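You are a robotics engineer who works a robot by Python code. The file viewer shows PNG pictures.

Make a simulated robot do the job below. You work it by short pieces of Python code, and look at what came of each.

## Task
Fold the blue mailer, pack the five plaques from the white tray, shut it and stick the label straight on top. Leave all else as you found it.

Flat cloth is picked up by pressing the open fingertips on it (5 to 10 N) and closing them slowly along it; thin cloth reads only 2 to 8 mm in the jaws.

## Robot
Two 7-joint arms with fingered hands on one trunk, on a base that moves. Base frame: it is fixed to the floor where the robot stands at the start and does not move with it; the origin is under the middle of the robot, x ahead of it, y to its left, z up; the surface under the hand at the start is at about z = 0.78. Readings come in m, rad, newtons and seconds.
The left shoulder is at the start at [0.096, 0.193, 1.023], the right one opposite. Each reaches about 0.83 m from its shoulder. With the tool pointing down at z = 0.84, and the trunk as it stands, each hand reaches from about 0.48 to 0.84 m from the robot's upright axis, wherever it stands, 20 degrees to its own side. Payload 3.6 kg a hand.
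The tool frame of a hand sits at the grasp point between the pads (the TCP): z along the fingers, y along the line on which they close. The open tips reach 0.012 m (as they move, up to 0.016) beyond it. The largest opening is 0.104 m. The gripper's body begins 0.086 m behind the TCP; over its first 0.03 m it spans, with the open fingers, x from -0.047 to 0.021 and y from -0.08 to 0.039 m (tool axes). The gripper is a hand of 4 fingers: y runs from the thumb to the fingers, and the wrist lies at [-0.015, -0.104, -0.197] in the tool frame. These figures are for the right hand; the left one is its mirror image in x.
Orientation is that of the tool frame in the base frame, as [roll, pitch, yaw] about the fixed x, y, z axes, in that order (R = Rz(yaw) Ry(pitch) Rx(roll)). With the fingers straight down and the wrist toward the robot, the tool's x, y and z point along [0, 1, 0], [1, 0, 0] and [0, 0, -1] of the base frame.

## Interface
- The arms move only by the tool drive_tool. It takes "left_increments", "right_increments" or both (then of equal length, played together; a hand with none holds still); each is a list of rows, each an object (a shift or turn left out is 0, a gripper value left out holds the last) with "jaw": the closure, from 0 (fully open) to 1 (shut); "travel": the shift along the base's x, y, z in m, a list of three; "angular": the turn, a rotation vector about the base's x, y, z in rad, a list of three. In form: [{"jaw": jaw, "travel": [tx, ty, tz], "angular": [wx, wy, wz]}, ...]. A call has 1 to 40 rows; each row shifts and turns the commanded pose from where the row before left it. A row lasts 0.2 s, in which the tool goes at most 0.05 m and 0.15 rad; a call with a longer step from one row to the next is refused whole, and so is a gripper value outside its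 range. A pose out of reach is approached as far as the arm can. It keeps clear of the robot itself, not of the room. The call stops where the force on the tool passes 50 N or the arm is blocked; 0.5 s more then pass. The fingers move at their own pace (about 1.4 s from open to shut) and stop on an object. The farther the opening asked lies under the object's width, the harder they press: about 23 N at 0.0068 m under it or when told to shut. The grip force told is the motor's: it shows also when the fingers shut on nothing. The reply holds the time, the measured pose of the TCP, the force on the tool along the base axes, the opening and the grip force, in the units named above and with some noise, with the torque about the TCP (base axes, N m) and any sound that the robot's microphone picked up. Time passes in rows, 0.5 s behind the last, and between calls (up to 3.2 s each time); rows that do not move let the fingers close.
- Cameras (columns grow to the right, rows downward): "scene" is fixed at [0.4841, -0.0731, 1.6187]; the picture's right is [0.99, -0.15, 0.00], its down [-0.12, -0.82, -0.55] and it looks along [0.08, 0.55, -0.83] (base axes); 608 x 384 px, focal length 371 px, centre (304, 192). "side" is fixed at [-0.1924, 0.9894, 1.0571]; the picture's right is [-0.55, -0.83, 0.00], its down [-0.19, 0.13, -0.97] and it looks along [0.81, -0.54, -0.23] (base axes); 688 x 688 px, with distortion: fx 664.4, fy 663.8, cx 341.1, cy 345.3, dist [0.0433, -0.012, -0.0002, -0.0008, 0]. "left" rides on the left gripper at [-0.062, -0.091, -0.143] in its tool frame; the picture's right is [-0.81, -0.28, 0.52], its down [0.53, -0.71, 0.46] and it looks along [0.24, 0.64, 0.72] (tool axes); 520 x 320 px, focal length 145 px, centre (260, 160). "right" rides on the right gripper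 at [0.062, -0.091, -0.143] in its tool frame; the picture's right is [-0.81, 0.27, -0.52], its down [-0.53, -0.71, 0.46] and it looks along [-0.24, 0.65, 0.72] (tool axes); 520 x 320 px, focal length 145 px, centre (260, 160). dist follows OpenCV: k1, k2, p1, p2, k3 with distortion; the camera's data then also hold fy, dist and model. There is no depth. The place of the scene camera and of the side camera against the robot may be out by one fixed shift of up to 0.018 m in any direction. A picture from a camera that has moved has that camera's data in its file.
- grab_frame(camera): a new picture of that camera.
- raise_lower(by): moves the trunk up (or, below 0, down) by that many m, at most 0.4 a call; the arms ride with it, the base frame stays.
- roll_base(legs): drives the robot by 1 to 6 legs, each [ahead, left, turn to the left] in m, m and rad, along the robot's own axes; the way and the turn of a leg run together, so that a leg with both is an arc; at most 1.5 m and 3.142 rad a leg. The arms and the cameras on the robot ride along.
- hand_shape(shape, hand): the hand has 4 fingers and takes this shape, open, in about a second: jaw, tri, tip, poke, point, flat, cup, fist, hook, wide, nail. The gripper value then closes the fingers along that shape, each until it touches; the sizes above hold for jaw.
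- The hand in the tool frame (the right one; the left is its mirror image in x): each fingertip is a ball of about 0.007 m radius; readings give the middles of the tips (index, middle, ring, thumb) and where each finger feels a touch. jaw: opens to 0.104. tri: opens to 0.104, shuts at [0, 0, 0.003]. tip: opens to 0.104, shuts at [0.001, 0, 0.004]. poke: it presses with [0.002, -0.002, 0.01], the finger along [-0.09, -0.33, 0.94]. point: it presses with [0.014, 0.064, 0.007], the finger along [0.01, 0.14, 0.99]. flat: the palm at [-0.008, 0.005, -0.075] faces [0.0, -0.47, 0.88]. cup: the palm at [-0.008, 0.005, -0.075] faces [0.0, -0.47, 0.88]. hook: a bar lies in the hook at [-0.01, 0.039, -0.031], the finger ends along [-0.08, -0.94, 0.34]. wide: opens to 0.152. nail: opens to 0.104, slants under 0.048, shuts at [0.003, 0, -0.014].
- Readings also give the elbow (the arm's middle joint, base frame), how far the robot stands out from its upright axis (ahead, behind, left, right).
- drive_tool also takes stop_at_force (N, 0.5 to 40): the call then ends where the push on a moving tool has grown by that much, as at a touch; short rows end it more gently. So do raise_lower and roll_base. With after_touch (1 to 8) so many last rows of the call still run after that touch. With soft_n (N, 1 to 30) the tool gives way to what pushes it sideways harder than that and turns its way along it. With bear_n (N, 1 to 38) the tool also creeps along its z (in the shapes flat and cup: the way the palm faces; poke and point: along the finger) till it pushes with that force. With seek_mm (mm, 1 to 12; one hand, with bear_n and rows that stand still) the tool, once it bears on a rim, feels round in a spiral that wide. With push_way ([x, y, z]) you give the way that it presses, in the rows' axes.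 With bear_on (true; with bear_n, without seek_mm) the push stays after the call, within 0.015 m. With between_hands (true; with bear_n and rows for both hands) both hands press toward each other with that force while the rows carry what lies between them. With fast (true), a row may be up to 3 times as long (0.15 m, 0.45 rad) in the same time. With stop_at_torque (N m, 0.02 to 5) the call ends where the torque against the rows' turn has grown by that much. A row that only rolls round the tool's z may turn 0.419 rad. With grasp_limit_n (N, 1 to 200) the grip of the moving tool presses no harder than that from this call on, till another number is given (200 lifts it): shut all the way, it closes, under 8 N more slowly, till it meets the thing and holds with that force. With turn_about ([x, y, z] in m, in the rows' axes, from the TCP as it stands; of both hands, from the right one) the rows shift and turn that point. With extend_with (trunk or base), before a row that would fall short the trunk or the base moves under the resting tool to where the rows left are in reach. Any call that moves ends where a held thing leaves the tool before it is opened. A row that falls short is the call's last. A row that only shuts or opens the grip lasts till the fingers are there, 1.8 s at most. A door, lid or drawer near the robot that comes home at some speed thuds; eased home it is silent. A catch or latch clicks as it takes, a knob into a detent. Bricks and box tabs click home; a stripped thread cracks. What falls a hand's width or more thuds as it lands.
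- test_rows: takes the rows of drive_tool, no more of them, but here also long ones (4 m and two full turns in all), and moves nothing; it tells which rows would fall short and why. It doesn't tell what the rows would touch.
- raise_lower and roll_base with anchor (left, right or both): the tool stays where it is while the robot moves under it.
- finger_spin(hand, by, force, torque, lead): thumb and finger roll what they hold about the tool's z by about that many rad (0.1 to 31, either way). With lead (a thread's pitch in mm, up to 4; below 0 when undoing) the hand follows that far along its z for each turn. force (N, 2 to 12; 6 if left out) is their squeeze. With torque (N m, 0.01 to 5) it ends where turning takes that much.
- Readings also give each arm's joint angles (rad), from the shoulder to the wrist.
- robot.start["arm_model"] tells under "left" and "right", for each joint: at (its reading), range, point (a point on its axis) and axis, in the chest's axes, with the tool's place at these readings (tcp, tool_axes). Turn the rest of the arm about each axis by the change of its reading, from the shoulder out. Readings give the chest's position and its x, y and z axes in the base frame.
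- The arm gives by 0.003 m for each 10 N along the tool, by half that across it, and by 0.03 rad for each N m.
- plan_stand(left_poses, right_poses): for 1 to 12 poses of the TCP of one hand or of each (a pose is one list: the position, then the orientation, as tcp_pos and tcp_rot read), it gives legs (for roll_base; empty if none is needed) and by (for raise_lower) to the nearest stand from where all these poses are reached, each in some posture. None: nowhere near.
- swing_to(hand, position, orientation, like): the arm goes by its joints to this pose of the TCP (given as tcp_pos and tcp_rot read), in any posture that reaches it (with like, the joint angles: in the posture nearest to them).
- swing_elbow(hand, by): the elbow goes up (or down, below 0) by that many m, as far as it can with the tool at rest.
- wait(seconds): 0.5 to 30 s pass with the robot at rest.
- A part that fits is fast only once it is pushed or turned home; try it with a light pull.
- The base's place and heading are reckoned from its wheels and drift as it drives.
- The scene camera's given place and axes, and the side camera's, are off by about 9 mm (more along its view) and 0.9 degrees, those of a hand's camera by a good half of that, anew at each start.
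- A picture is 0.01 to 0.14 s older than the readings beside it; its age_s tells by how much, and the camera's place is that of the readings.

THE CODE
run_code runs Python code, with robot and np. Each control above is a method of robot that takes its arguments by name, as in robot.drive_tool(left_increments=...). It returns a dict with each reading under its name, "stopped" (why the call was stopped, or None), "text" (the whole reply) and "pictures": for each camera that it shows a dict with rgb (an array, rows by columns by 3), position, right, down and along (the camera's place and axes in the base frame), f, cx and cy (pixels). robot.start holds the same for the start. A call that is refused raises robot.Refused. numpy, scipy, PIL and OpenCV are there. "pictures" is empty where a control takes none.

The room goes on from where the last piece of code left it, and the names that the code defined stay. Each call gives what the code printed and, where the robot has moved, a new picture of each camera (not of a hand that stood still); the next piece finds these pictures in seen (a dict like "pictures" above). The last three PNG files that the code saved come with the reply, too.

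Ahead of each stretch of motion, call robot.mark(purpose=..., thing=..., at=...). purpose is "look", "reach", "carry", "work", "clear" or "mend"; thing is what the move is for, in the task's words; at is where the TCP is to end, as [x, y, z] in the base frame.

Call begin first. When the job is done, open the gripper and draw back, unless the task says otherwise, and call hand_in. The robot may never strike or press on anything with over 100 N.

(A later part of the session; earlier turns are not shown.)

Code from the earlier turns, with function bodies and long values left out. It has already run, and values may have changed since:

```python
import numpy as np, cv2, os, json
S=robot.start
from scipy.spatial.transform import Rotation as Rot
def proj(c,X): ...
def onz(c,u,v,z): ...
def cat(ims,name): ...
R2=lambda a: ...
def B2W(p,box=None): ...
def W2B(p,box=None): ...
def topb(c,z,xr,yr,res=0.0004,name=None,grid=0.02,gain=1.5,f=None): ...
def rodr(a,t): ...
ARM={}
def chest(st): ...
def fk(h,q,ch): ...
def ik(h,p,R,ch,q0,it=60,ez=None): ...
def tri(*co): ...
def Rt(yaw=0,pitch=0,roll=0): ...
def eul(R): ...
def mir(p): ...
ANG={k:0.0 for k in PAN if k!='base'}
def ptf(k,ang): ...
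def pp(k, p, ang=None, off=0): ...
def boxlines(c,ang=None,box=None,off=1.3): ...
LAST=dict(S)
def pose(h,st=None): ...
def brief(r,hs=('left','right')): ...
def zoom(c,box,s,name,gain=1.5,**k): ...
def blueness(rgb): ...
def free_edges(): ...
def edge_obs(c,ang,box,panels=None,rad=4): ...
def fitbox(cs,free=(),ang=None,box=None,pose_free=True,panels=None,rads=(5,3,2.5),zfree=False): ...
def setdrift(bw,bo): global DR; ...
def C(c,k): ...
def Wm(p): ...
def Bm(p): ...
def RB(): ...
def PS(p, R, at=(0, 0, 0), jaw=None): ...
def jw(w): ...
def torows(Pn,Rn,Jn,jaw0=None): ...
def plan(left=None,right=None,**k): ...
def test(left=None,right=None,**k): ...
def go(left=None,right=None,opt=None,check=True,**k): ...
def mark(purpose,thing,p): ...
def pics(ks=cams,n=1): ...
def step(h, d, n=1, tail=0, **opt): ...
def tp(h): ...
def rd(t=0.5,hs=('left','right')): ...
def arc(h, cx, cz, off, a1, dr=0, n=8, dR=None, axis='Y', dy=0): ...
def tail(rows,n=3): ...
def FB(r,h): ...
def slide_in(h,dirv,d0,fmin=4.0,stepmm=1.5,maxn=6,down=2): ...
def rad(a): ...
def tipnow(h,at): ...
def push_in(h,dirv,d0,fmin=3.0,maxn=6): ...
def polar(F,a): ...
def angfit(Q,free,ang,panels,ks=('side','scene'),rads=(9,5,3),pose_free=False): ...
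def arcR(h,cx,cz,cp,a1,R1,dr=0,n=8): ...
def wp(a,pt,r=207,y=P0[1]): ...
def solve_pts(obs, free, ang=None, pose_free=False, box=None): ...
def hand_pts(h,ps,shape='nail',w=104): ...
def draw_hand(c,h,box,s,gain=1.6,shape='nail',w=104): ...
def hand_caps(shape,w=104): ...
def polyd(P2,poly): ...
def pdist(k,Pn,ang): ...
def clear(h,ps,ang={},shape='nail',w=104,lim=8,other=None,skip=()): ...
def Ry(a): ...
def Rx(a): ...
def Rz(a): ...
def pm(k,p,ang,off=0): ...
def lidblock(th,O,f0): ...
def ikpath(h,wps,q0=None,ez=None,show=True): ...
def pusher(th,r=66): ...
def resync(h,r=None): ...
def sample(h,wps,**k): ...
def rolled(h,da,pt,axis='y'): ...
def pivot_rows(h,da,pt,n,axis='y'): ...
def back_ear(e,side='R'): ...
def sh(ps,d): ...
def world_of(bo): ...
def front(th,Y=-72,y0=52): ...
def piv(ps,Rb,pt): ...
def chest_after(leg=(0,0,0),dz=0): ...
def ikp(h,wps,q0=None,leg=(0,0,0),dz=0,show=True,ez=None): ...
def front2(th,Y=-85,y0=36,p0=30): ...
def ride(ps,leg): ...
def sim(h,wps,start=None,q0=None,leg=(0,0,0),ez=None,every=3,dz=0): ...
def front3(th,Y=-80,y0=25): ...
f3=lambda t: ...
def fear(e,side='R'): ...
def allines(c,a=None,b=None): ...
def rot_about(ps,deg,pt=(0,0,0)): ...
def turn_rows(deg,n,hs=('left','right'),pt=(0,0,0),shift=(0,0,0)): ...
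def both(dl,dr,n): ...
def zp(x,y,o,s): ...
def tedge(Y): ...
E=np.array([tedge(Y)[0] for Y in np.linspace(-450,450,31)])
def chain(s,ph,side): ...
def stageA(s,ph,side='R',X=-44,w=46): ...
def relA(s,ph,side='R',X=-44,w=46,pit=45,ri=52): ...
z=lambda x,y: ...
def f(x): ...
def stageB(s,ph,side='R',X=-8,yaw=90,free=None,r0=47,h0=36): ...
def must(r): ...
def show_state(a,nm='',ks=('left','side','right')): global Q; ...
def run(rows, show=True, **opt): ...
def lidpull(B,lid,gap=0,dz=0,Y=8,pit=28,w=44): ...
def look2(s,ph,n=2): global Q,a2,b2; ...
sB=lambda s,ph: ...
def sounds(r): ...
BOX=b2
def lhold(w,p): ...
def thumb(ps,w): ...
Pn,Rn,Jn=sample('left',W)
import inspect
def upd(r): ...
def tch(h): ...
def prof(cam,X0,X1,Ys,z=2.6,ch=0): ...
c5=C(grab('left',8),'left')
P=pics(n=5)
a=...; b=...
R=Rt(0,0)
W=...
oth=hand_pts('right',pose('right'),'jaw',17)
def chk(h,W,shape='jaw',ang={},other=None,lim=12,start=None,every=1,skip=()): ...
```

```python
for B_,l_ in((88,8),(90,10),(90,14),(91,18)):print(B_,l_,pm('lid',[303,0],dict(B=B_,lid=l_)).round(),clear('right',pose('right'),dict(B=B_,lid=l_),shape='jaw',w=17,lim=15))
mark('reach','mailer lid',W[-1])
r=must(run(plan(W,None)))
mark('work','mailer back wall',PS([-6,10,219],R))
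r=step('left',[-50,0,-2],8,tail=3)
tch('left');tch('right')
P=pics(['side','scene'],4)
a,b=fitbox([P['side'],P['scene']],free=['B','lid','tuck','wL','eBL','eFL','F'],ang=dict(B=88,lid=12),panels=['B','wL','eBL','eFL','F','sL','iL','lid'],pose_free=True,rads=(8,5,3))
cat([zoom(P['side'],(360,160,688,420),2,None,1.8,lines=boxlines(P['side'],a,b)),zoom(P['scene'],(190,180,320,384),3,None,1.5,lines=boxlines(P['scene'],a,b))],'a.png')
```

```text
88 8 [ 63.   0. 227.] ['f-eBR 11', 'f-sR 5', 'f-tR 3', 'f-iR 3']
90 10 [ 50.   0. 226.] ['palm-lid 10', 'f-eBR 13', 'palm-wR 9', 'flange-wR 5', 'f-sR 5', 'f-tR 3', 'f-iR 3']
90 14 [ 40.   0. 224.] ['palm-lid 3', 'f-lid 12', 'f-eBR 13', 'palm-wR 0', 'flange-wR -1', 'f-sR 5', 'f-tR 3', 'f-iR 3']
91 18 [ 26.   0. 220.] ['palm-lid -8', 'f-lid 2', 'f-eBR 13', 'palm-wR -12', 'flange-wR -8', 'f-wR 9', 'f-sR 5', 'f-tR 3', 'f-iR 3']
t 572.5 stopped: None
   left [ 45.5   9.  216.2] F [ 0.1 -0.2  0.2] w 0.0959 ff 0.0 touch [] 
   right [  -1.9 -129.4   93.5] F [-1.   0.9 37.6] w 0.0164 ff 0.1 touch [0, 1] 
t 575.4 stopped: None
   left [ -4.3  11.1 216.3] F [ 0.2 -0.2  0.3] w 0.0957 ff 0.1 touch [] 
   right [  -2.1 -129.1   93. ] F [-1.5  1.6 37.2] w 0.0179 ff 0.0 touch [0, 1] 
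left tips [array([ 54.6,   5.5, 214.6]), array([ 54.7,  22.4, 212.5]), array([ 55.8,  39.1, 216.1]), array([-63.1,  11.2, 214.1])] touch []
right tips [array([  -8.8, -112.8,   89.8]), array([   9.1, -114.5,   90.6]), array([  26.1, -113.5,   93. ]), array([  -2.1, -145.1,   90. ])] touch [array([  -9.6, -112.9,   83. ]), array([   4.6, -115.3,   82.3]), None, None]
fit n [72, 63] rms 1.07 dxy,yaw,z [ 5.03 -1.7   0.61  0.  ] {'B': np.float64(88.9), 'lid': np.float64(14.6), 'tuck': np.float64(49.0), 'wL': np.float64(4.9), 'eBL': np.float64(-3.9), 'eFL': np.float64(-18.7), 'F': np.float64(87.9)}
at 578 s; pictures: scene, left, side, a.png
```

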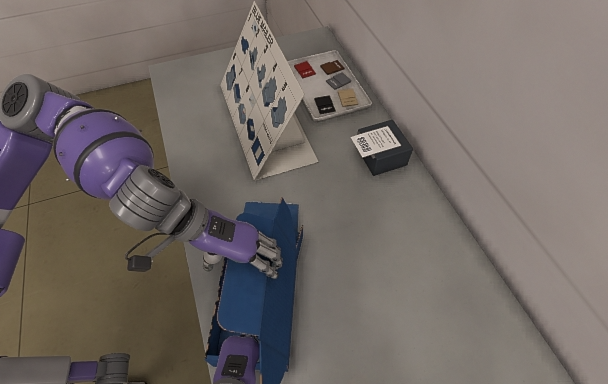

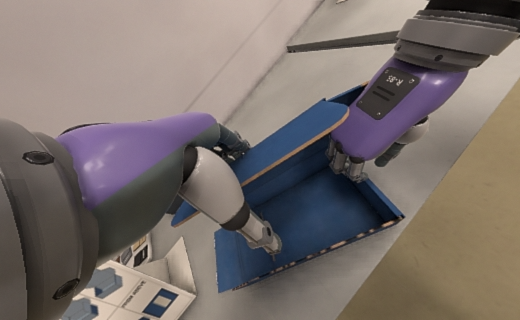

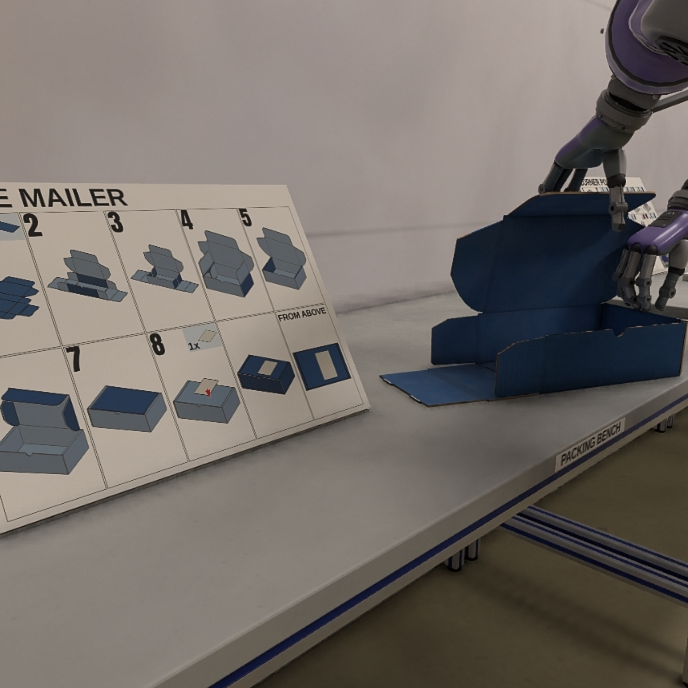

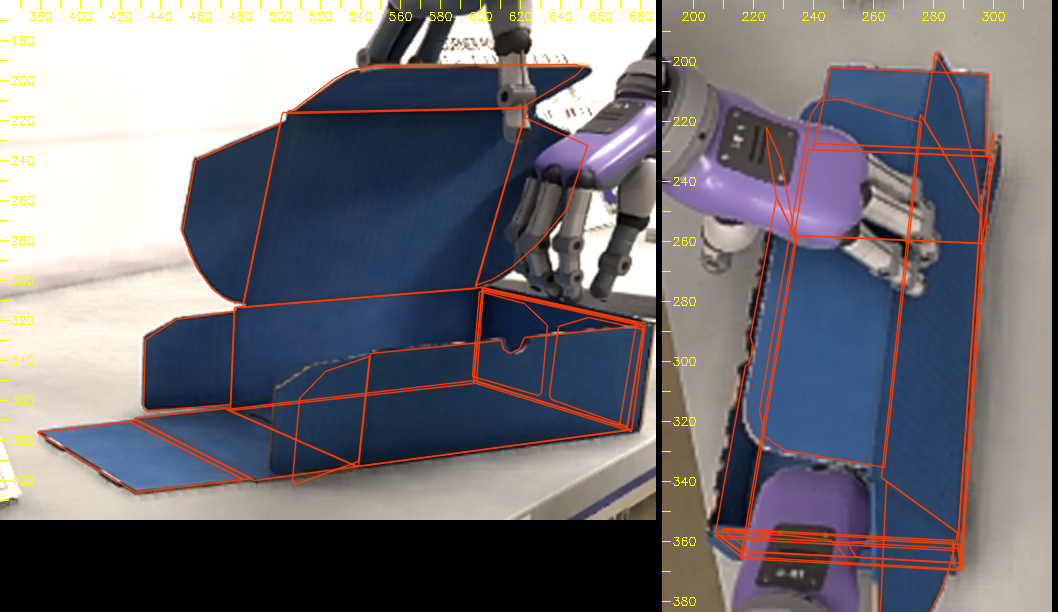

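```python
def logr(r):
    t=r.get('text','') if isinstance(r,dict) else ''
    for l in t.split('\n'):
        if any(s in l.lower() for s in('click','sound','heard','thud','crack','micro')):print('  SOUND:',l)
    return r
def grab(cam,n=6):
    acc=[]
    for i in range(n):
        r=logr(robot.grab_frame(camera=cam))
        c=r['pictures'][cam] if 'pictures' in r else r
        acc.append(c['rgb'].astype(np.float32))
    c=dict(c);c['rgb']=np.clip(np.mean(acc,0),0,255).astype(np.uint8)
    return c
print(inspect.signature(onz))
P=pics(n=5)
Ew=E@DR[0].T+DR[1]
zoom(c5,(200,0,520,320),3,'a.png',1.2,lines=[proj(c5,Ew[8:24])])
zoom(P['left'],(150,100,520,320),3,'b.png',1.5,lines=allines(P['left'],dict(F=90,B=89,lid=14))+[proj(P['left'],Ew[5:24])])
```

```text
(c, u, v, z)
at 586 s; pictures: a.png, b.png
```

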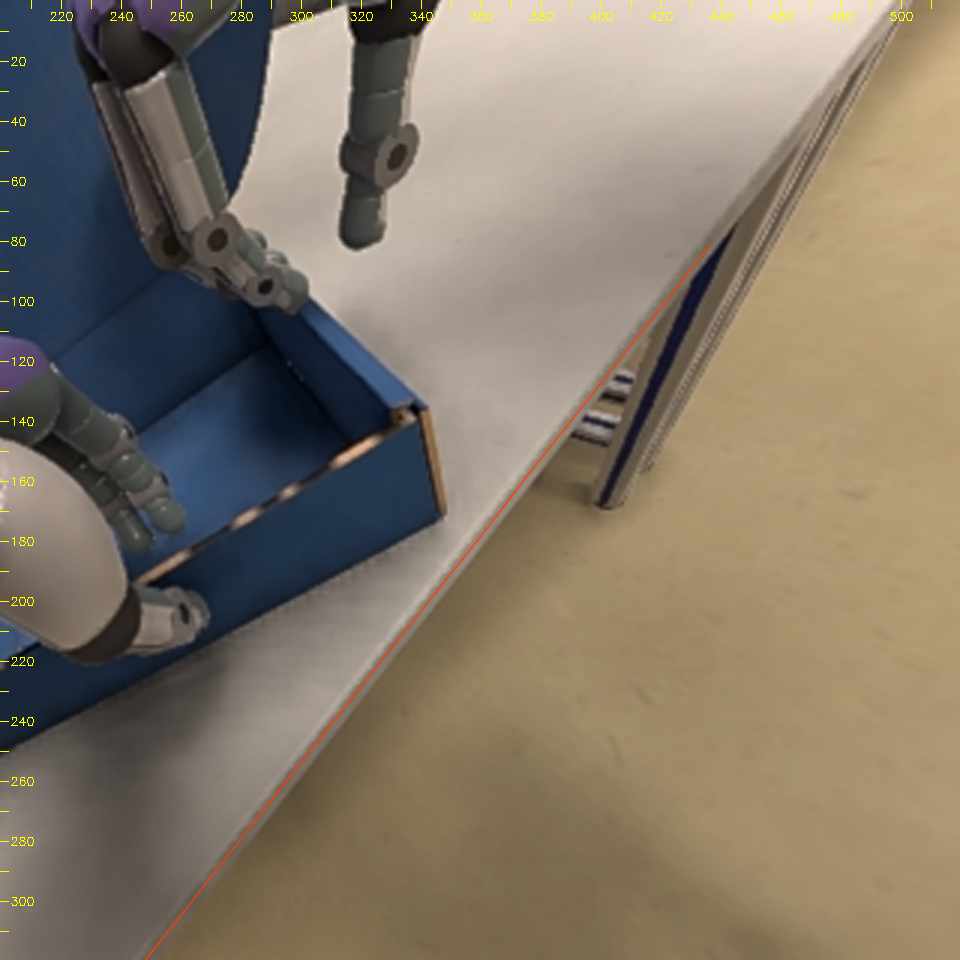

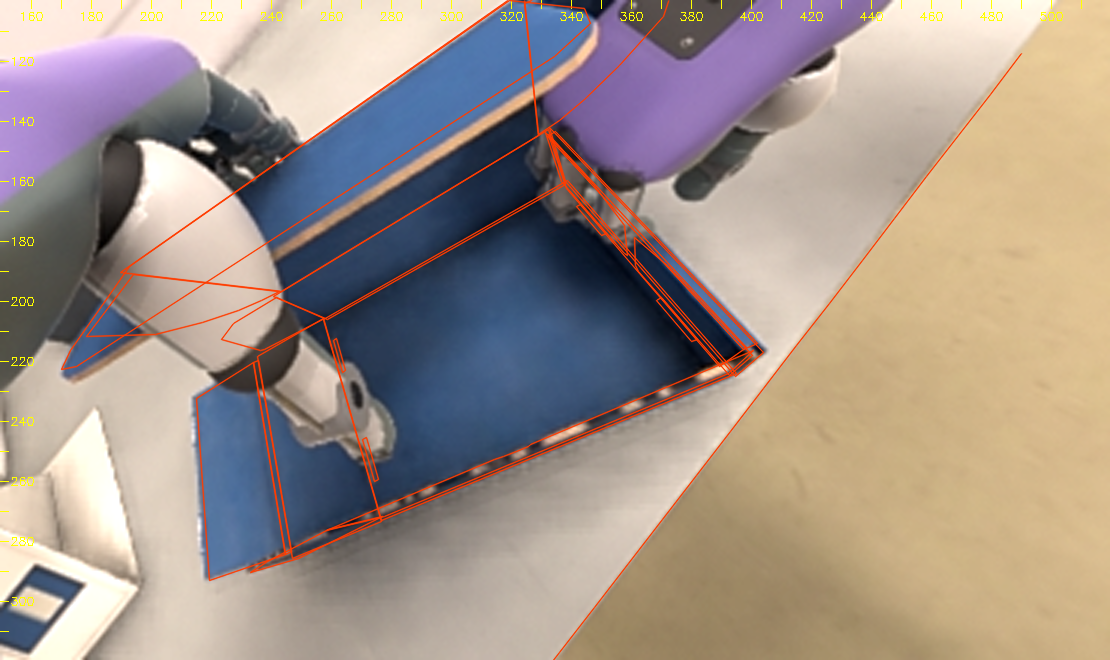

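```python
sc=C(grab('scene',10),'scene')
zoom(sc,(0,0,440,200),2.5,'a.png',1.4)
zoom(sc,(280,30,420,180),7,'b.png',1.3)
e0=Ew[10].copy();tv=(Ew[25]-Ew[5]);tv/=np.linalg.norm(tv);nv=np.array([tv[1],-tv[0],0])
def UV(p):
    p=np.asarray(p)-e0;return np.stack([p@nv,p@tv,p[...,2]],-1)
def VU(u,v,z=0): return e0+u*nv+v*tv+[0,0,z]
print(np.degrees(np.arctan2(nv[1],nv[0])),UV(BOX['c']+[0,0,.78]))
for n,u,v,z in(('tab FL',149,63,.78),('tab BL',334,29,.78),('wall floor a',0,112,0),('wall floor b',148,76,0),('tab back',440,183,.78),('tab back2',600,375,.78)):print(n,UV(onz(sc,u,v,z)).round(3))
x,y,hd=LAST['robot x, y, heading'];print('robot',UV([x,y,0]).round(3),'side cam',UV(P['side']['position']).round(3),LAST['stands out'])
```

```text
11.187813846466003 [0.1287779  0.17126314 0.00001159]
tab FL [ 0.     1.142 -0.   ]
tab BL [ 0.696  1.108 -0.   ]
wall floor a [-1.064  2.132 -0.78 ]
wall floor b [-0.161  2.165 -0.78 ]
tab back [ 0.695  0.335 -0.   ]
tab back2 [ 0.747 -0.191 -0.   ]
robot [-0.483  0.189 -0.78 ] side cam [-0.299  1.076  0.267] [0.671, 0.293, 0.458, 0.379]
at 591 s; pictures: a.png, b.png
```

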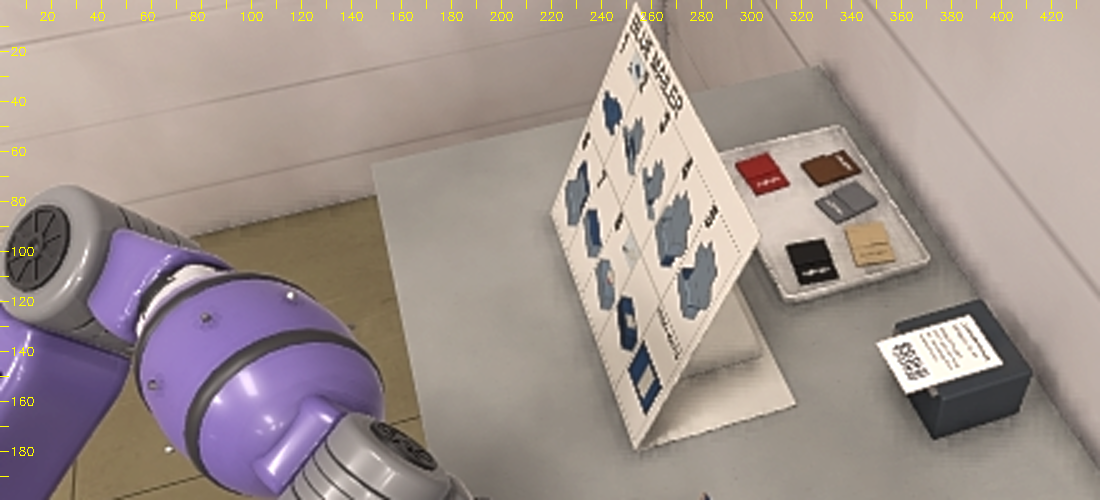

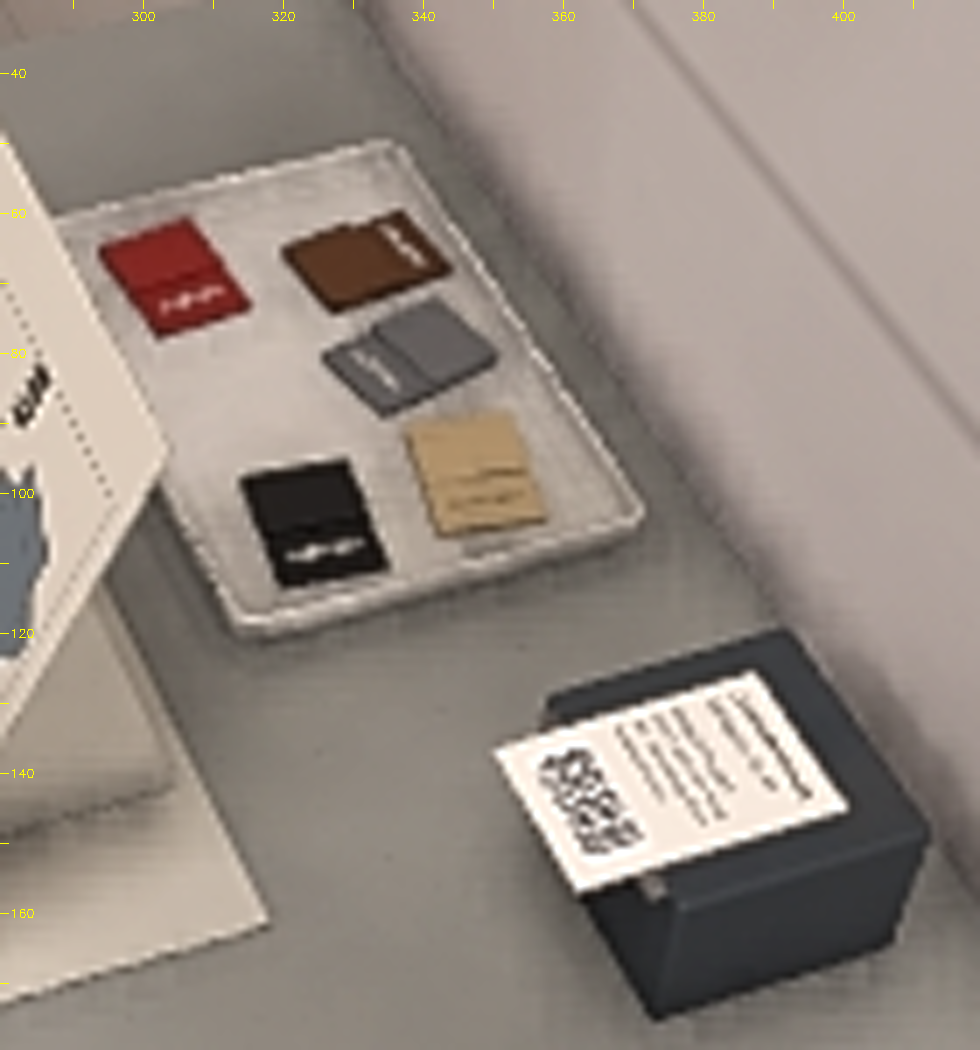

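```python
BOXR=dict(c=BOX['c']+RB()@np.array([1,0.5,0])/1000,yaw=BOX['yaw'])
TAB=np.arctan2(nv[1],nv[0])
BT=dict(c=VU(0.113,0.165)*[1,1,0]+[0,0,BOX['c'][2]],yaw=TAB+np.radians(22))
def leg_to(p,hd):
    x,y,h=LAST['robot x, y, heading'];d=Rot.from_euler('z',-h).as_matrix()@np.array([p[0]-x,p[1]-y,0]);return [float(d[0]),float(d[1]),float((hd-h+np.pi)%(2*np.pi)-np.pi)]
BOX=BT
print('edge',Bm(Ew[[12,15,18,21,24]]).round())
LA=dict(F=88,B=87,lid=5,tuck=49)
def back_earL(e):
    side='L';s=1;th=88
    hgt=np.interp(e,[-10,70,130],[18,18,34]);rho=np.interp(e,[-10,60,160],[57,55,49])
    th=np.interp(e,[-10,15,90,160],[87,89,88,85])
    ang={'B':th,'eBL':e};p=pm('eBL',[76+hgt,116.5+rho],ang,-9.5)
    w=np.interp(e,[-10,45,90,120,140,160],[104,104,76,51,35,20])
    yaw=np.interp(e,[-10,40,90,130,160],[18,15,8,2,0]);roll=np.interp(e,[-10,60,130],[62,63,69]);pit=np.interp(e,[-10,60,130,160],[18,18,6,3])
    return PS(p,Rt(-yaw,pit,-roll),(0,-(w/2+7.5),2),jaw=jw(w)),ang,p,w
def fearL(e):
    th=np.interp(e,[-10,5,90,150],[88,89,88,85]);hgt=np.interp(e,[-10,70,130],[19,19,24]);rho=np.interp(e,[-10,60,160],[56,54,52])
    ang={'F':th,'eFL':e};p=pm('eFL',[-76-hgt,116.5+rho],ang,-9)
    w=np.interp(e,[-10,100,155],[104,100,88])
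    R=Rt(-np.interp(e,[-10,40,90,155],[30,40,58,76]),np.interp(e,[-10,90,155],[48,46,46]))
    return PS(p,R,(0,-(w/2+7.5),2),jaw=jw(w)),ang,p,w
for rel,hd in(((-570,225),-9.3),((-540,200),-5),((-540,160),0)):
    leg=leg_to(Wm([*rel,0]),BOX['yaw']+np.radians(hd));print(rel,hd,'leg',np.round(leg,3),'u',UV(Wm([*rel,0])).round(3))
    q0=[-0.518,2.433,0.976,1.904,1.145,-0.873,1.244]
    print(' back ear');ikp('left',[back_earL(e)[0] for e in(-5,45,90,155)],q0,leg)
    print(' front ear');ikp('left',[fearL(e)[0] for e in(-5,90,155)],q0,leg)
    print(' A');ikp('left',[stageA(s,ph,'L')[0] for s,ph in((0,0),(50,3),(92,30),(90,112))],q0,leg)
    print(' B');ikp('left',[stageB(s,ph,'L',h0=38)[0] for s,ph in((50,62),(86,100),(87,180))],q0,leg)
    print(' holder');ikp('right',[PS([-10,-45,13],Rt(0,0))],None,leg)
BOX=BOXR
```

```text
edge [[-144.  -55.   -0.]
 [-110.   29.   -0.]
 [ -77.  112.   -0.]
 [ -43.  196.   -0.]
 [  -9.  279.   -0.]]
(-570, 225) -9.3 leg [-0.009 -0.032  0.464] u [-0.5   0.16  0.  ]
 back ear
  q [-1.12  2.54  1.33  1.06  0.39  0.49  2.1 ] err 8.9 elb [-157.  504.  189.] wr [ 76. 369.  84.] d 0.547
  q [-1.12  2.42  1.32  1.38  0.78  0.3   1.7 ] err 0.0 elb [-171.  538.  193.] wr [ 25. 357.  80.] d 0.501
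  q [-1.12  2.41  1.3   1.6   1.89  0.22  0.68] err 0.0 elb [-173.  541.  194.] wr [-22. 322.  80.] d 0.461
  q [-1.11  2.52  1.32  1.62  2.73  0.33  0.06] err 0.0 elb [-159.  510.  192.] wr [-38. 268.  90.] d 0.456
 front ear
  q [-1.05  2.4   1.15  2.4  -0.4  -1.34  1.82] err 0.0 elb [-173.  545.  206.] wr [-235.  276.  120.] d 0.273
  q [-0.99  2.38  1.24  1.98 -0.59 -0.44  2.06] err 0.0 elb [-172.  547.  224.] wr [-104.  283.  129.] d 0.379
  q [-1.12  2.48  1.43  1.83 -1.38 -0.09  2.75] err 0.0 elb [-163.  520.  194.] wr [-77. 251. 128.] d 0.413
 A
  q [-0.79  2.27  0.64  1.57  0.71  1.04  0.62] err 0.0 elb [-195.  584.  256.] wr [-29. 468.  49.] d 0.467
  q [-0.45  2.28  0.65  1.78  0.75  0.83  0.82] err 0.0 elb [-209.  586.  327.] wr [-29. 416. 178.] d 0.423
  q [-0.53  2.52  0.97  1.75  0.68  0.45  1.05] err 0.0 elb [-170.  515.  337.] wr [-31. 282. 235.] d 0.430
  q [-0.95  2.54  1.44  1.7  -0.88  0.32  2.36] err 28.0 elb [-151.  503.  240.] wr [-37. 240. 200.] d 0.440
 B
  q [-1.04  2.54  0.72  1.7  -1.8  -1.59  2.97] err 164.5 elb [-159.  512.  196.] wr [-110.  341.  -32.] d 0.440
  q [-0.85  2.4   1.13  1.91 -1.86 -0.13  2.97] err 151.6 elb [-169.  542.  257.] wr [-78. 290. 148.] d 0.395
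  q [-0.8   2.54  1.35  1.54 -1.19  0.84  2.67] err 89.1 elb [-153.  504.  278.] wr [  7. 265. 242.] d 0.472
 holder
  q [ 2.94  0.86 -2.54  1.65 -0.83  0.55  2.97] err 208.9 elb [-373. -236.  373.] wr [-104. -178.  282.] d 0.450
(-540, 200) -5 leg [ 0.03  -0.034  0.539] u [-0.463  0.148  0.   ]
 back ear
  q [-1.12  2.54  1.33  1.16  0.38  0.47  2.08] err 4.3 elb [-149.  510.  189.] wr [ 79. 368.  82.] d 0.534
  q [-1.12  2.42  1.31  1.47  0.8   0.28  1.64] err 0.0 elb [-167.  543.  193.] wr [ 25. 357.  80.] d 0.484
  q [-1.11  2.41  1.27  1.69  1.95  0.24  0.6 ] err 0.0 elb [-167.  545.  195.] wr [-22. 322.  80.] d 0.443
  q [-1.09  2.53  1.28  1.72  2.71  0.36  0.07] err 0.0 elb [-149.  513.  196.] wr [-38. 268.  90.] d 0.436
 front ear
  q [-1.1   2.4   1.16  2.47 -0.45 -1.35  1.77] err 0.0 elb [-169.  548.  195.] wr [-235.  276.  120.] d 0.254
  q [-1.01  2.39  1.25  2.06 -0.57 -0.46  2.01] err 0.0 elb [-167.  550.  220.] wr [-104.  283.  129.] d 0.359
  q [-1.12  2.49  1.41  1.92 -1.13 -0.1   2.48] err 0.0 elb [-155.  523.  193.] wr [-77. 251. 128.] d 0.393
 A
  q [-0.75  2.3   0.59  1.63  0.71  1.05  0.58] err 0.0 elb [-188.  580.  263.] wr [-29. 468.  49.] d 0.455
  q [-0.41  2.3   0.61  1.85  0.77  0.85  0.78] err 0.0 elb [-206.  581.  336.] wr [-29. 416. 178.] d 0.407
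  q [-0.5   2.53  0.96  1.84  0.74  0.45  0.98] err 0.0 elb [-163.  515.  344.] wr [-31. 282. 235.] d 0.410
  q [-1.07  2.54  1.6   1.79 -1.2   0.4   2.6 ] err 36.1 elb [-145.  509.  211.] wr [-34. 242. 200.] d 0.421
 B
  q [-1.05  2.54  0.72  1.76 -1.87 -1.57  2.97] err 158.3 elb [-152.  517.  194.] wr [-105.  342.  -31.] d 0.428
  q [-0.64  2.54  0.84  1.99 -1.5  -0.37  2.97] err 109.3 elb [-152.  515.  306.] wr [-78. 288. 144.] d 0.377
  q [-1.09  2.54  1.78  1.64 -1.5   1.09  2.78] err 92.7 elb [-146.  509.  210.] wr [  9. 266. 242.] d 0.452
 holder
  q [ 2.94  1.04 -2.54  1.72 -0.92  0.58  2.97] err 221.1 elb [-345. -277.  343.] wr [ -77. -206.  257.] d 0.437
(-540, 160) 0 leg [ 0.053 -0.067  0.626] u [-0.448  0.111  0.   ]
 back ear
  q [-1.12  2.54  1.5   1.22  2.83 -0.43 -0.46] err 62.9 elb [-176.  502.  194.] wr [ 68. 360. 130.] d 0.526
  q [-1.12  2.44  1.46  1.48  2.83 -0.22 -0.43] err 54.1 elb [-193.  528.  196.] wr [ 21. 347. 124.] d 0.482
  q [-1.12  2.44  1.29  1.63  1.46  0.19  1.07] err 0.0 elb [-193.  527.  192.] wr [-22. 322.  80.] d 0.455
  q [-1.12  2.54  1.32  1.69  2.67  0.25  0.07] err 1.6 elb [-178.  502.  189.] wr [-38. 269.  90.] d 0.443
 front ear
  q [-1.09  2.34  1.16  2.46 -0.48 -1.19  1.78] err 0.0 elb [-212.  554.  199.] wr [-235.  276.  120.] d 0.256
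  q [-1.05  2.38  1.31  2.03 -0.65 -0.33  2.05] err 0.0 elb [-201.  542.  211.] wr [-104.  283.  129.] d 0.367
  q [-0.99  2.52  1.25  1.92 -1.57 -0.19  2.97] err 10.0 elb [-175.  507.  222.] wr [-85. 248. 129.] d 0.392
 A
  q [-0.81  2.34  0.66  1.52  0.61  1.13  0.69] err 0.0 elb [-213.  559.  253.] wr [-29. 467.  49.] d 0.476
  q [-0.48  2.33  0.69  1.76  0.66  0.93  0.88] err 0.0 elb [-229.  562.  327.] wr [-29. 416. 178.] d 0.427
  q [-0.68  2.49  1.19  1.8   0.25  0.47  1.37] err 0.0 elb [-186.  517.  303.] wr [-31. 282. 235.] d 0.420
  q [-0.92  2.54  1.4   1.8  -0.74  0.33  2.21] err 42.8 elb [-171.  502.  247.] wr [-41. 248. 200.] d 0.419
 B
  q [-1.04  2.54  0.72  1.78 -1.9  -1.56  2.97] err 183.8 elb [-181.  510.  196.] wr [-123.  337.  -28.] d 0.423
  q [-0.63  2.54  0.81  2.02 -1.68 -0.42  2.97] err 141.5 elb [-182.  508.  309.] wr [-96. 291. 139.] d 0.370
  q [-0.9   2.54  1.5   1.63 -1.28  0.94  2.66] err 102.9 elb [-171.  502.  255.] wr [  4. 272. 242.] d 0.455
 holder
  q [ 2.94  1.14 -2.54  1.74 -0.95  0.59  2.97] err 245.2 elb [-323. -313.  326.] wr [ -59. -228.  244.] d 0.432
at 591 s; pictures: none, as the robot has not moved
```

```python
print(ARM['right']['rng'].round(2).T,ARM['left']['rng'].round(2).T)
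ANG.update(F=89,B=88,lid=6,tuck=49)
RH=Rt(28,0)
HP=[-11,-46]
WR=[PS([-4,-127,108],Rt(90,0)),PS([-16,-85,118],Rt(62,0),jaw=jw(50)),PS([-18,-50,100],Rt(32,0),jaw=jw(84)),PS([*HP,60],RH,jaw=jw(88)),PS([*HP,20],RH)]
R=Rt(0,0)
WL=[PS([42,10,221],R),PS([44,12,262],R),PS([20,25,303],R),PS([-70,90,300],Rt(-5,10)),PS([-190,200,230],Rt(-5,25,-20)),PS([-230,230,190],Rt(0,25,-40))]
def chk2(WL,WR,ang={},lim=10,shL='jaw',shR='jaw',skip=()):
    n=max(len(sample('left',WL)[0]),len(sample('right',WR)[0]))-1
    A=sample('left',WL,n=n);B=sample('right',WR,n=n)
    for i in range(n+1):
        pl=(A[0][i],A[1][i].as_matrix());pr=(B[0][i],B[1][i].as_matrix());wl=104*(1-A[2][i]);wr=104*(1-B[2][i])
        o=clear('left',pl,ang,shape=shL,w=wl,lim=lim,other=hand_pts('right',pr,shR,wr),skip=skip);q=clear('right',pr,ang,shape=shR,w=wr,lim=lim,skip=skip)
        if o or q:print(i,'L',Bm(pl[0]).round(),o,'R',Bm(pr[0]).round(),q)
chk2(WL,WR)
print(test(WL,None),test(None,WR))
print(UV(WL[-1][0]))
```

```text
[[-1.15 -0.4  -2.57  0.03 -2.86 -2.01 -3.  ]
 [ 2.97  2.57  2.57  2.51  2.86  2.01  3.  ]] [[-1.15 -0.4  -2.57  0.03 -2.86 -2.01 -3.  ]
 [ 2.97  2.57  2.57  2.51  2.86  2.01  3.  ]]
0 L [ -7.  10. 217.] ['f-lid 9', 'f-tuck -8'] R [  -2. -130.   82.] ['f-eFR 6', 'f-eBR 0', 'f-sR -3', 'f-tR -8', 'f-iR -8']
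1 L [ 20.   9. 218.] ['f-lid 0', 'f-tuck 0'] R [  -3. -128.  101.] []
2 L [ 40.  10. 220.] ['th-tuck 8'] R [  -5. -126.  109.] []
19 L [-230.  230.  190.] [] R [-11. -46.  20.] ['th-base 8', 'f-base 7', 'th-F 9']
19 rows: ['every row is in reach']
15 rows: ['right hand would fall short: row 8, 9, 10, 11, 12, 15 (row 8: joint 1, 7 at its end (1 is at the shoulder); short by 0.008 m and 0.105 rad; another posture of the arm reaches the last pose; with extend_with the robot looks for a place from which the rows are in reach)']
True False
[0.00880102 0.4732181  0.19001159]
at 593 s; pictures: scene, side
```

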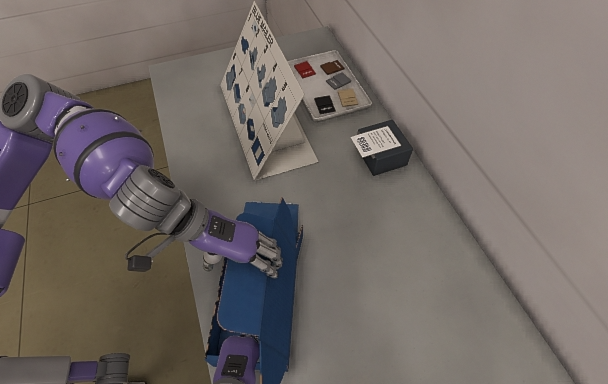

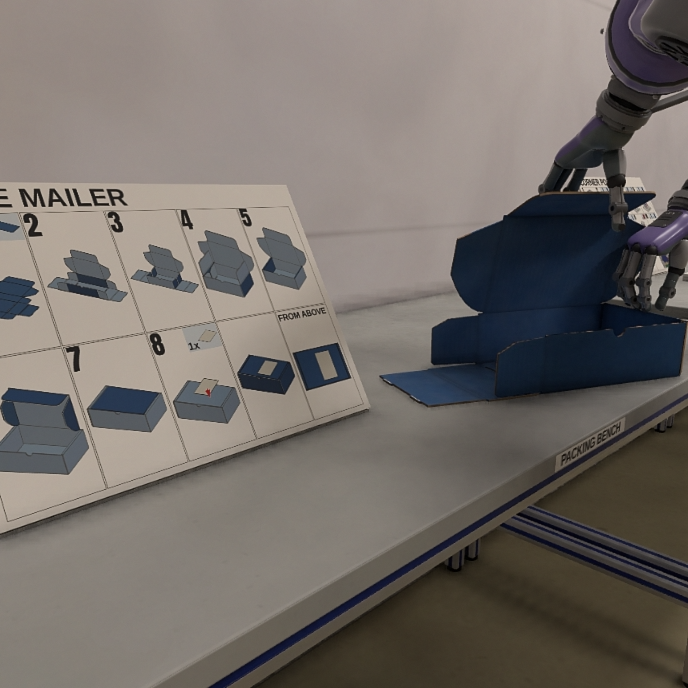

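```python
print(S['left_joint angles'],S['right_joint angles'],S['left_tcp_pos'],S['right_tcp_pos'])
rs=np.random.RandomState(0)
def fam(h,ps,leg=(0,0,0),dz=0,n=40,show=True):
    ch=chest_after(leg,dz);rg=ARM[h]['rng'];out=[]
    for i in range(n):
        q,e,pts=ik(h,ps[0],ps[1],ch,rs.uniform(rg[:,0],rg[:,1]),it=80)
        if e<0.001:out.append((q,pts[3]))
    out.sort(key=lambda o:(o[0][0]>1,o[0][5]>0,o[1][2]))
    if show:
        for q,el in out:print('  ',q.round(2),'elb',Bm(el).round(),'marg %.2f'%np.minimum(q-rg[:,0],rg[:,1]-q).min())
    return out
print('holder now');fam('right',PS([*HP,13],RH));
BOX=BT;leg=leg_to(Wm([-570,225,0]),BOX['yaw']+np.radians(-9.3))
print('holder after');fam('right',PS([*HP,13],RH),leg);
print('B end');fam('left',stageB(87,180,'L',h0=38)[0],leg);
print('B start');fam('left',stageB(50,62,'L',h0=38,free=(70,30))[0],leg);
BOX=BOXR
```

```text
[0.667, 1.395, 0.752, 2.068, 1.503, -1.749, 0.379] [2.231, 0.356, -1.094, 2.042, -2.033, 2.002, -1.702] [0.4115, 0.4093, 0.9959] [0.4844, -0.0006, 0.9673]
holder now
   [ 1.28 -0.36 -0.41  1.6  -0.14 -1.69  0.14] elb [-274. -253.   33.] marg 0.04
   [ 1.33 -0.28 -0.5   1.6  -0.04 -1.7   0.24] elb [-256. -274.   35.] marg 0.13
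   [ 1.72  0.13 -1.08  1.6   0.56 -1.54  0.83] elb [-165. -372.  114.] marg 0.47
   [ 1.79  0.16 -1.16  1.6   0.63 -1.5   0.89] elb [-157. -380.  130.] marg 0.51
   [ 1.95  0.21 -1.37  1.6   0.77 -1.38  1.03] elb [-142. -392.  174.] marg 0.61
   [ 2.45  0.15 -1.99  1.6   1.13 -0.94  1.37] elb [-141. -376.  310.] marg 0.52
   [ 1.57  0.02 -0.87  1.6  -2.76  1.63 -2.49] elb [-191. -346.   76.] marg 0.10
   [ 1.62  0.06 -0.94  1.6  -2.7   1.6  -2.43] elb [-181. -356.   88.] marg 0.16
   [ 1.81  0.17 -1.19  1.6  -2.49  1.48 -2.23] elb [-154. -382.  136.] marg 0.37
   [ 2.06  0.22 -1.51  1.6  -2.28  1.29 -2.03] elb [-136. -395.  204.] marg 0.58
   [ 2.12  0.22 -1.58  1.6  -2.24  1.25 -1.99] elb [-135. -395.  220.] marg 0.62
   [ 2.57  0.09 -2.15  1.6  -1.93  0.81 -1.7 ] elb [-152. -360.  343.] marg 0.40
holder after
   [-1.05  2.19  1.61  1.73  1.39 -0.89  0.18] elb [-347. -251.  224.] marg 0.10
   [-0.55  2.29  0.91  1.73  1.65 -0.54  0.2 ] elb [-334. -235.  315.] marg 0.27
   [-0.37  2.43  0.61  1.73  1.9  -0.34  0.1 ] elb [-323. -209.  360.] marg 0.13
   [-0.47  2.34  0.78  1.73 -1.41  0.46 -2.97] elb [-330. -226.  333.] marg 0.03
   [ 1.29  0.09  0.09  1.73  0.48 -1.87 -0.51] elb [-305.  -49.   19.] marg 0.14
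   [ 1.29  0.15  0.03  1.73  0.54 -1.83 -0.45] elb [-310.  -66.   20.] marg 0.17
   [ 1.33  0.48 -0.29  1.73  0.86 -1.61 -0.18] elb [-333. -151.   49.] marg 0.40
   [ 1.42 -0.33  0.52  1.73 -0.07 -1.96 -1.01] elb [-267.   65.   54.] marg 0.05
   [ 1.45 -0.37  0.57  1.73 -0.13 -1.96 -1.06] elb [-264.   75.   61.] marg 0.03
   [ 1.45  0.69 -0.57  1.73  1.05 -1.4  -0.03] elb [-344. -200.   92.] marg 0.61
   [ 1.53  0.77 -0.72  1.73  1.12 -1.3   0.02] elb [-347. -217.  115.] marg 0.70
   [ 1.74  0.89 -1.05  1.73  1.25 -1.12  0.1 ] elb [-350. -240.  163.] marg 0.78
   [ 2.01  0.95 -1.42  1.73  1.37 -0.94  0.16] elb [-348. -250.  211.] marg 0.78
   [ 2.08  0.95 -1.52  1.73  1.39 -0.89  0.17] elb [-348. -251.  223.] marg 0.78
   [ 2.75  0.74 -2.49  1.73  1.85 -0.37  0.12] elb [-325. -214.  353.] marg 0.08
   [ 2.12  0.95 -1.56  1.73 -1.74  0.87 -2.97] elb [-347. -251.  228.] marg 0.03
   [ 2.13  0.95 -1.59  1.73 -1.73  0.86 -2.97] elb [-347. -251.  231.] marg 0.03
   [ 2.24  0.95 -1.73  1.73 -1.69  0.8  -2.96] elb [-345. -251.  248.] marg 0.04
   [ 2.68  0.8  -2.36  1.73 -1.41  0.46 -2.97] elb [-330. -226.  334.] marg 0.03
B end
   [ 1.5  -0.14 -0.15  1.46  0.66 -1.98 -0.82] elb [-205.  306.   68.] marg 0.03
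   [ 1.5  -0.13 -0.16  1.46  0.68 -1.97 -0.81] elb [-204.  309.   68.] marg 0.04
   [ 1.5  -0.11 -0.2   1.46  0.71 -1.95 -0.78] elb [-201.  315.   68.] marg 0.06
   [ 1.51 -0.08 -0.22  1.46  0.75 -1.93 -0.76] elb [-199.  322.   69.] marg 0.07
   [ 1.51 -0.07 -0.24  1.46  0.77 -1.92 -0.75] elb [-197.  326.   69.] marg 0.09
   [ 1.59  0.13 -0.51  1.46  1.05 -1.74 -0.6 ] elb [-176.  379.   88.] marg 0.27
   [ 1.6   0.15 -0.52  1.46  1.07 -1.72 -0.59] elb [-175.  382.   90.] marg 0.29
   [ 1.79  0.36 -0.91  1.46  1.4  -1.43 -0.49] elb [-153.  437.  141.] marg 0.57
   [ 1.84  0.39 -1.    1.46  1.46 -1.37 -0.49] elb [-150.  445.  155.] marg 0.64
   [ 1.96  0.45 -1.2   1.46  1.6  -1.24 -0.48] elb [-145.  458.  186.] marg 0.77
   [ 2.25  0.49 -1.65  1.46  1.92 -0.96 -0.54] elb [-141.  467.  258.] marg 0.71
   [ 2.38  0.47 -1.84  1.46  2.09 -0.85 -0.61] elb [-142.  462.  289.] marg 0.59
   [ 2.54  0.41 -2.1   1.46  2.38 -0.72 -0.75] elb [-148.  448.  330.] marg 0.43
   [ 2.11  0.48 -1.43  1.46 -1.38  1.09  2.65] elb [-141.  466.  223.] marg 0.36
   [ 2.52  0.41 -2.07  1.46 -0.8   0.73  2.41] elb [-147.  450.  325.] marg 0.45
   [ 2.61  0.36 -2.23  1.46 -0.59  0.66  2.28] elb [-152.  437.  349.] marg 0.34
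B start
   [-1.12  2.22  1.74  1.63  2.43 -0.81 -1.11] elb [-201.  589.  212.] marg 0.03
   [-0.32  2.54  0.47  1.63 -2.48 -0.78 -2.1 ] elb [-191.  523.  379.] marg 0.03
   [-0.7   2.26  1.13  1.63 -0.18  0.68  1.65] elb [-196.  581.  286.] marg 0.31
   [-0.57  2.31  0.93  1.63  0.05  0.67  1.48] elb [-194.  572.  313.] marg 0.25
   [-0.48  2.36  0.8   1.63  0.21  0.68  1.36] elb [-193.  562.  331.] marg 0.21
   [-0.45  2.39  0.73  1.63  0.3   0.69  1.29] elb [-193.  556.  341.] marg 0.18
   [ 1.38 -0.03  0.25  1.63  1.12 -1.97 -0.88] elb [-217.  354.   36.] marg 0.03
   [ 1.38 -0.03  0.25  1.63  1.12 -1.97 -0.88] elb [-217.  354.   36.] marg 0.03
   [ 1.38 -0.04  0.25  1.63  1.12 -1.97 -0.88] elb [-217.  354.   37.] marg 0.03
   [ 1.35  0.27 -0.07  1.63  1.44 -1.65 -0.78] elb [-215.  441.   39.] marg 0.35
   [ 1.37  0.38 -0.18  1.63  1.54 -1.54 -0.77] elb [-214.  469.   49.] marg 0.47
   [ 1.37  0.38 -0.18  1.63  1.54 -1.54 -0.77] elb [-214.  469.   49.] marg 0.47
   [ 1.53  0.7  -0.63  1.63  1.89 -1.16 -0.82] elb [-209.  548.  109.] marg 0.84
   [ 1.58  0.75 -0.73  1.63  1.96 -1.1  -0.85] elb [-207.  558.  124.] marg 0.88
   [ 1.83  0.88 -1.13  1.63  2.24 -0.9  -0.99] elb [-203.  583.  179.] marg 0.63
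   [ 1.95  0.91 -1.3   1.63  2.35 -0.84 -1.06] elb [-202.  587.  199.] marg 0.51
   [ 2.72  0.73 -2.46  1.63 -2.77 -0.71 -1.9 ] elb [-192.  550.  348.] marg 0.09
   [ 2.75  0.7  -2.51  1.63 -2.7  -0.72 -1.95] elb [-192.  545.  356.] marg 0.05
   [ 2.73 -0.37  2.48  1.63 -1.31 -1.8  -2.44] elb [-196.  257.  376.] marg 0.03
   [ 2.75 -0.34  2.52  1.63 -1.34 -1.76 -2.45] elb [-196.  264.  382.] marg 0.05
   [ 1.36  0.05  0.16  1.63 -1.92  1.89  2.3 ] elb [-217.  378.   33.] marg 0.12
   [ 1.41  0.52 -0.35  1.63 -1.46  1.38  2.37] elb [-212.  506.   69.] marg 0.62
   [ 1.68  0.82 -0.9   1.63 -1.07  1.01  2.24] elb [-205.  571.  147.] marg 0.76
   [ 1.72  0.84 -0.96  1.63 -1.03  0.98  2.22] elb [-205.  575.  155.] marg 0.78
   [ 2.43  0.89 -1.98  1.63 -0.21  0.68  1.67] elb [-196.  582.  283.] marg 0.54
   [ 2.44  0.88 -2.    1.63 -0.19  0.68  1.66] elb [-196.  582.  285.] marg 0.53
   [ 2.74 -0.36  2.49  1.63  1.82  1.78  0.7 ] elb [-196.  260.  379.] marg 0.04
   [ 2.76 -0.33  2.54  1.63  1.79  1.75  0.69] elb [-195.  267.  385.] marg 0.03
at 593 s; pictures: none, as the robot has not moved
```

```python
RH=Rt(72,0);HP=[-10,-38]
WR=[PS([-4,-127,108],Rt(90,0)),PS([-10,-80,120],Rt(80,0),jaw=jw(44)),PS([-11,-42,104],RH,jaw=jw(66)),PS([*HP,60],RH,jaw=jw(68)),PS([*HP,20],RH)]
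def RF(p):
    x,y,h=LAST['robot x, y, heading'];return Rot.from_euler('z',h).as_matrix()@np.array(p,float)+[x,y,0]
def toRF(p):
    x,y,h=LAST['robot x, y, heading'];return Rot.from_euler('z',-h).as_matrix()@(np.array(p,float)-[x,y,0])
R=Rt(0,0)
pw=Bm(RF([0.43,0.42,1.00]));print(pw,UV(RF([0.43,0.42,1.0])))
WL=[PS([42,10,221],R),PS([44,12,262],R),PS([20,25,303],R),PS([-70,90,300],Rt(0,10)),PS(pw,Rt(10,25,-30))]
chk2(WL,WR,lim=12)
print(test(WL,None),test(None,WR))
sim('left',WL,every=4)
# rotation, tested from the present pose
hp=PS([*HP,14],RH);rot=np.degrees(BT['yaw']-BOX['yaw']);sft=BT['c']-BOX['c'];print(rot,sft)
Wrot=[(lambda q:(q[0]+sft*t,q[1],None))(rot_about(hp,rot*t)) for t in(0.33,0.66,1)]
print(test(None,WR+Wrot))
q=sim('right',WR+Wrot,every=5)
```

```text
[-213.84946285  258.71395062  219.97080197] [0.03493737 0.49327358 0.21998239]
0 L [ -7.  10. 217.] ['f-lid 9', 'f-tuck -8'] R [  -2. -130.   82.] ['f-eFR 6', 'f-eBR 0', 'f-sR -3', 'f-tR -8', 'f-iR -8']
1 L [ 21.  10. 218.] ['f-lid 1', 'f-tuck 1'] R [  -3. -130.   93.] ['f-eBR 11', 'f-sR 4', 'f-tR 3', 'f-iR 3']
2 L [ 41.  10. 220.] ['th-tuck 7'] R [  -4. -128.  105.] []
3 L [ 44.  11. 238.] ['th-tuck 11'] R [  -4. -125.  110.] []
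6 L [  6.  34. 303.] [] R [ -9. -93. 119.] ['flange-tuck 12']
7 L [-22.  52. 302.] [] R [-10. -80. 120.] ['palm-tuck 10', 'flange-tuck 5']
8 L [-51.  74. 301.] [] R [-11. -67. 118.] ['palm-tuck 12', 'flange-tuck 1']
9 L [-77.  96. 299.] [] R [-11. -53. 113.] ['flange-tuck -2', 'wrist-tuck 2']
10 L [-100.  118.  295.] [] R [-11. -44. 107.] ['flange-tuck 0', 'wrist-tuck -3']
11 L [-121.  140.  288.] [] R [-11. -41.  97.] ['flange-tuck 6', 'wrist-tuck -4']
12 L [-142.  162.  279.] [] R [-10. -39.  82.] ['wrist-tuck -1']
13 L [-161.  184.  267.] [] R [-10. -38.  66.] ['wrist-tuck 7']
17 L [-214.  259.  220.] [] R [-10. -38.  20.] ['th-base 8', 'f-base 7', 'f-table 10']
17 rows: ['every row is in reach']
8 rows: ['every row is in reach']
True True
   0 [ -7.  10. 217.] q [-0.21  2.4   1.12  1.74  1.63 -1.1   0.84] err 0.0 dq 0.00 elb [-345.  196.  401.] d 0.432
   4 [ 43.  13. 270.] q [-0.33  2.54  1.33  1.38  1.66 -1.24  0.63] err 0.0 dq 0.17 elb [-306.  165.  396.] d 0.500
   8 [-51.  74. 301.] q [-0.16  2.15  1.34  1.81  1.6  -1.27  0.69] err 0.0 dq 0.15 elb [-404.  242.  379.] d 0.417
  12 [-142.  162.  279.] q [-0.1   1.59  1.38  2.05  1.67 -1.18  0.52] err 0.0 dq 0.14 elb [-530.  289.  268.] d 0.361
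  16 [-204.  243.  231.] q [-0.09  1.18  1.34  1.98  1.89 -1.11  0.14] err 0.0 dq 0.10 elb [-610.  264.  174.] d 0.378
  17 [-214.  259.  220.] q [-0.08  1.13  1.32  1.94  1.95 -1.11  0.05] err 0.0 dq 0.09 elb [-618.  257.  161.] d 0.388
45.143371880577874 [-0.01534473 -0.00948744  0.        ]
17 rows: ['every row is in reach']
True
   0 [  -2. -130.   82.] q [ 2.6   0.44 -2.1   1.46 -0.67  0.73  2.33] err 0.0 dq 0.02 elb [-156. -468.  346.] d 0.486
   5 [-11. -49. 111.] q [ 2.76  0.16 -2.22  1.42 -0.67  0.58  2.79] err 0.0 dq 0.13 elb [-171. -388.  396.] d 0.494
  10 [ -6. -42.  14.] q [ 2.49  0.15 -2.17  1.3  -0.74  0.56  2.56] err 0.0 dq 0.16 elb [-143. -378.  318.] d 0.513
  15 [  4. -46.  14.] q [ 2.29  0.08 -1.92  0.9  -0.68  1.05  1.94] err 0.0 dq 0.10 elb [-138. -351.  263.] d 0.566
  17 [  7. -46.  14.] q [ 2.25 -0.   -1.88  0.71 -0.66  1.22  1.77] err 0.0 dq 0.09 elb [-143. -327.  252.] d 0.583
at 596 s; pictures: scene, side
```

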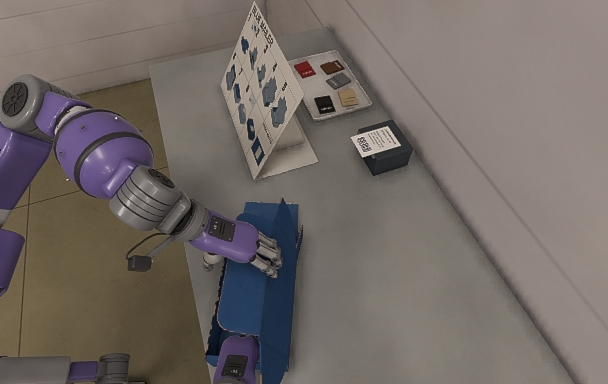

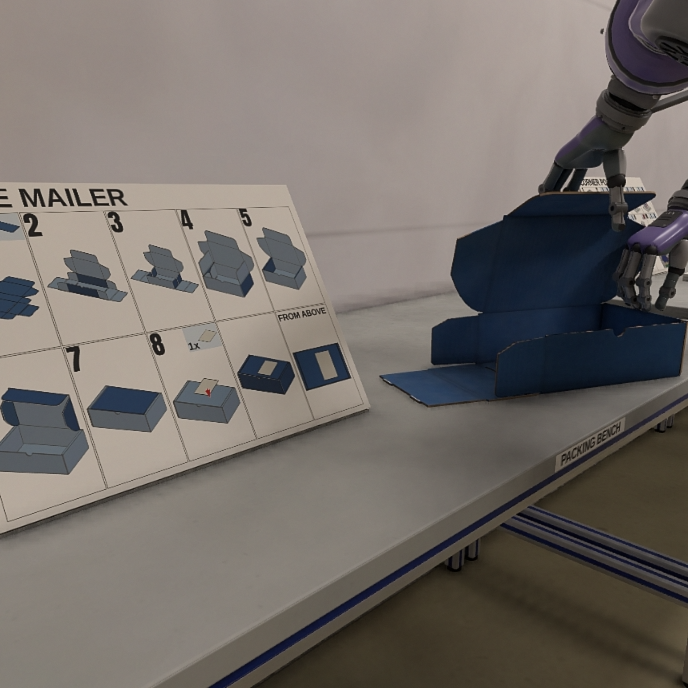

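```python
HP=[-16,-38]
WR=[PS([-4,-127,106],Rt(90,0)),PS([-30,-90,112],Rt(82,0),jaw=jw(44)),PS([-42,-46,100],Rt(74,0),jaw=jw(62)),PS([-30,-38,60],RH,jaw=jw(68)),PS([*HP,20],RH)]
WL=[PS([42,10,221],R),PS([46,12,262],R),PS([20,25,303],R),PS([-70,90,300],Rt(0,10)),PS(pw,Rt(10,25,-30))]
chk2(WL,WR,lim=10,ang=dict(B=88,lid=6))
assert test(WL,WR)
mark('reach','mailer floor',WR[-1])
r=must(run(plan(WL,WR)))
r=step('right',[0,0,-12],6,stop_at_force=5)
tch('right')
```

```text
0 L [ -7.  10. 217.] ['f-lid 9', 'f-tuck -8'] R [  -2. -130.   82.] ['f-eFR 6', 'f-eBR 0', 'f-sR -3', 'f-tR -8', 'f-iR -8']
1 L [ 21.   9. 218.] ['f-lid 0', 'f-tuck 0'] R [  -2. -129.   94.] ['f-sR 4', 'f-tR 3', 'f-iR 3']
2 L [ 40.  10. 220.] ['th-tuck 7'] R [  -3. -128.  104.] []
3 L [ 45.  11. 238.] ['th-tuck 10'] R [  -5. -125.  107.] []
17 L [-214.  259.  220.] [] R [-16. -38.  20.] ['th-base 8', 'f-base 7']
17 rows: ['every row is in reach']
  NEW KEYS {'stops so far': '1, the hardest at 56 N', 'stopped in row 15 (right hand)': 'the force on the tool passed its limit at 56 N (the readings are from after the stop); the commanded pose is now the measured one'}
  >> ['stops so far: 1, the hardest at 56 N', 'stopped in row 15 (right hand): the force on the tool passed its limit at 56 N (the readings are from after the stop); the commanded pose is now the measured one']
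t 601.2 stopped: stopped in row 15 (right hand): the force on the tool passed its limit at 56 N (the readings are from after the stop); the commanded pose is now the measured one
   left [-150.7  181.3  265.7] F [ 0.2 -0.2  1.1] w 0.0953 ff 0.1 touch [] 
   right [-27.4 -35.6  78. ] F [0.7 0.4 2.1] w 0.0711 ff 0.1 touch [1] 
Traceback (most recent call last):
  File "code150", line 7, in <module>
    r=must(run(plan(WL,WR)))
  File "code100", line 2, in must
    if r['stopped']:raise RuntimeError(r['stopped'])
                    ^^^^^^^^^^^^^^^^^^^^^^^^^^^^^^^^
RuntimeError: stopped in row 15 (right hand): the force on the tool passed its limit at 56 N (the readings are from after the stop); the commanded pose is now the measured one
at 601 s; hardest force stop 56 N; pictures: scene, right, left, side
```

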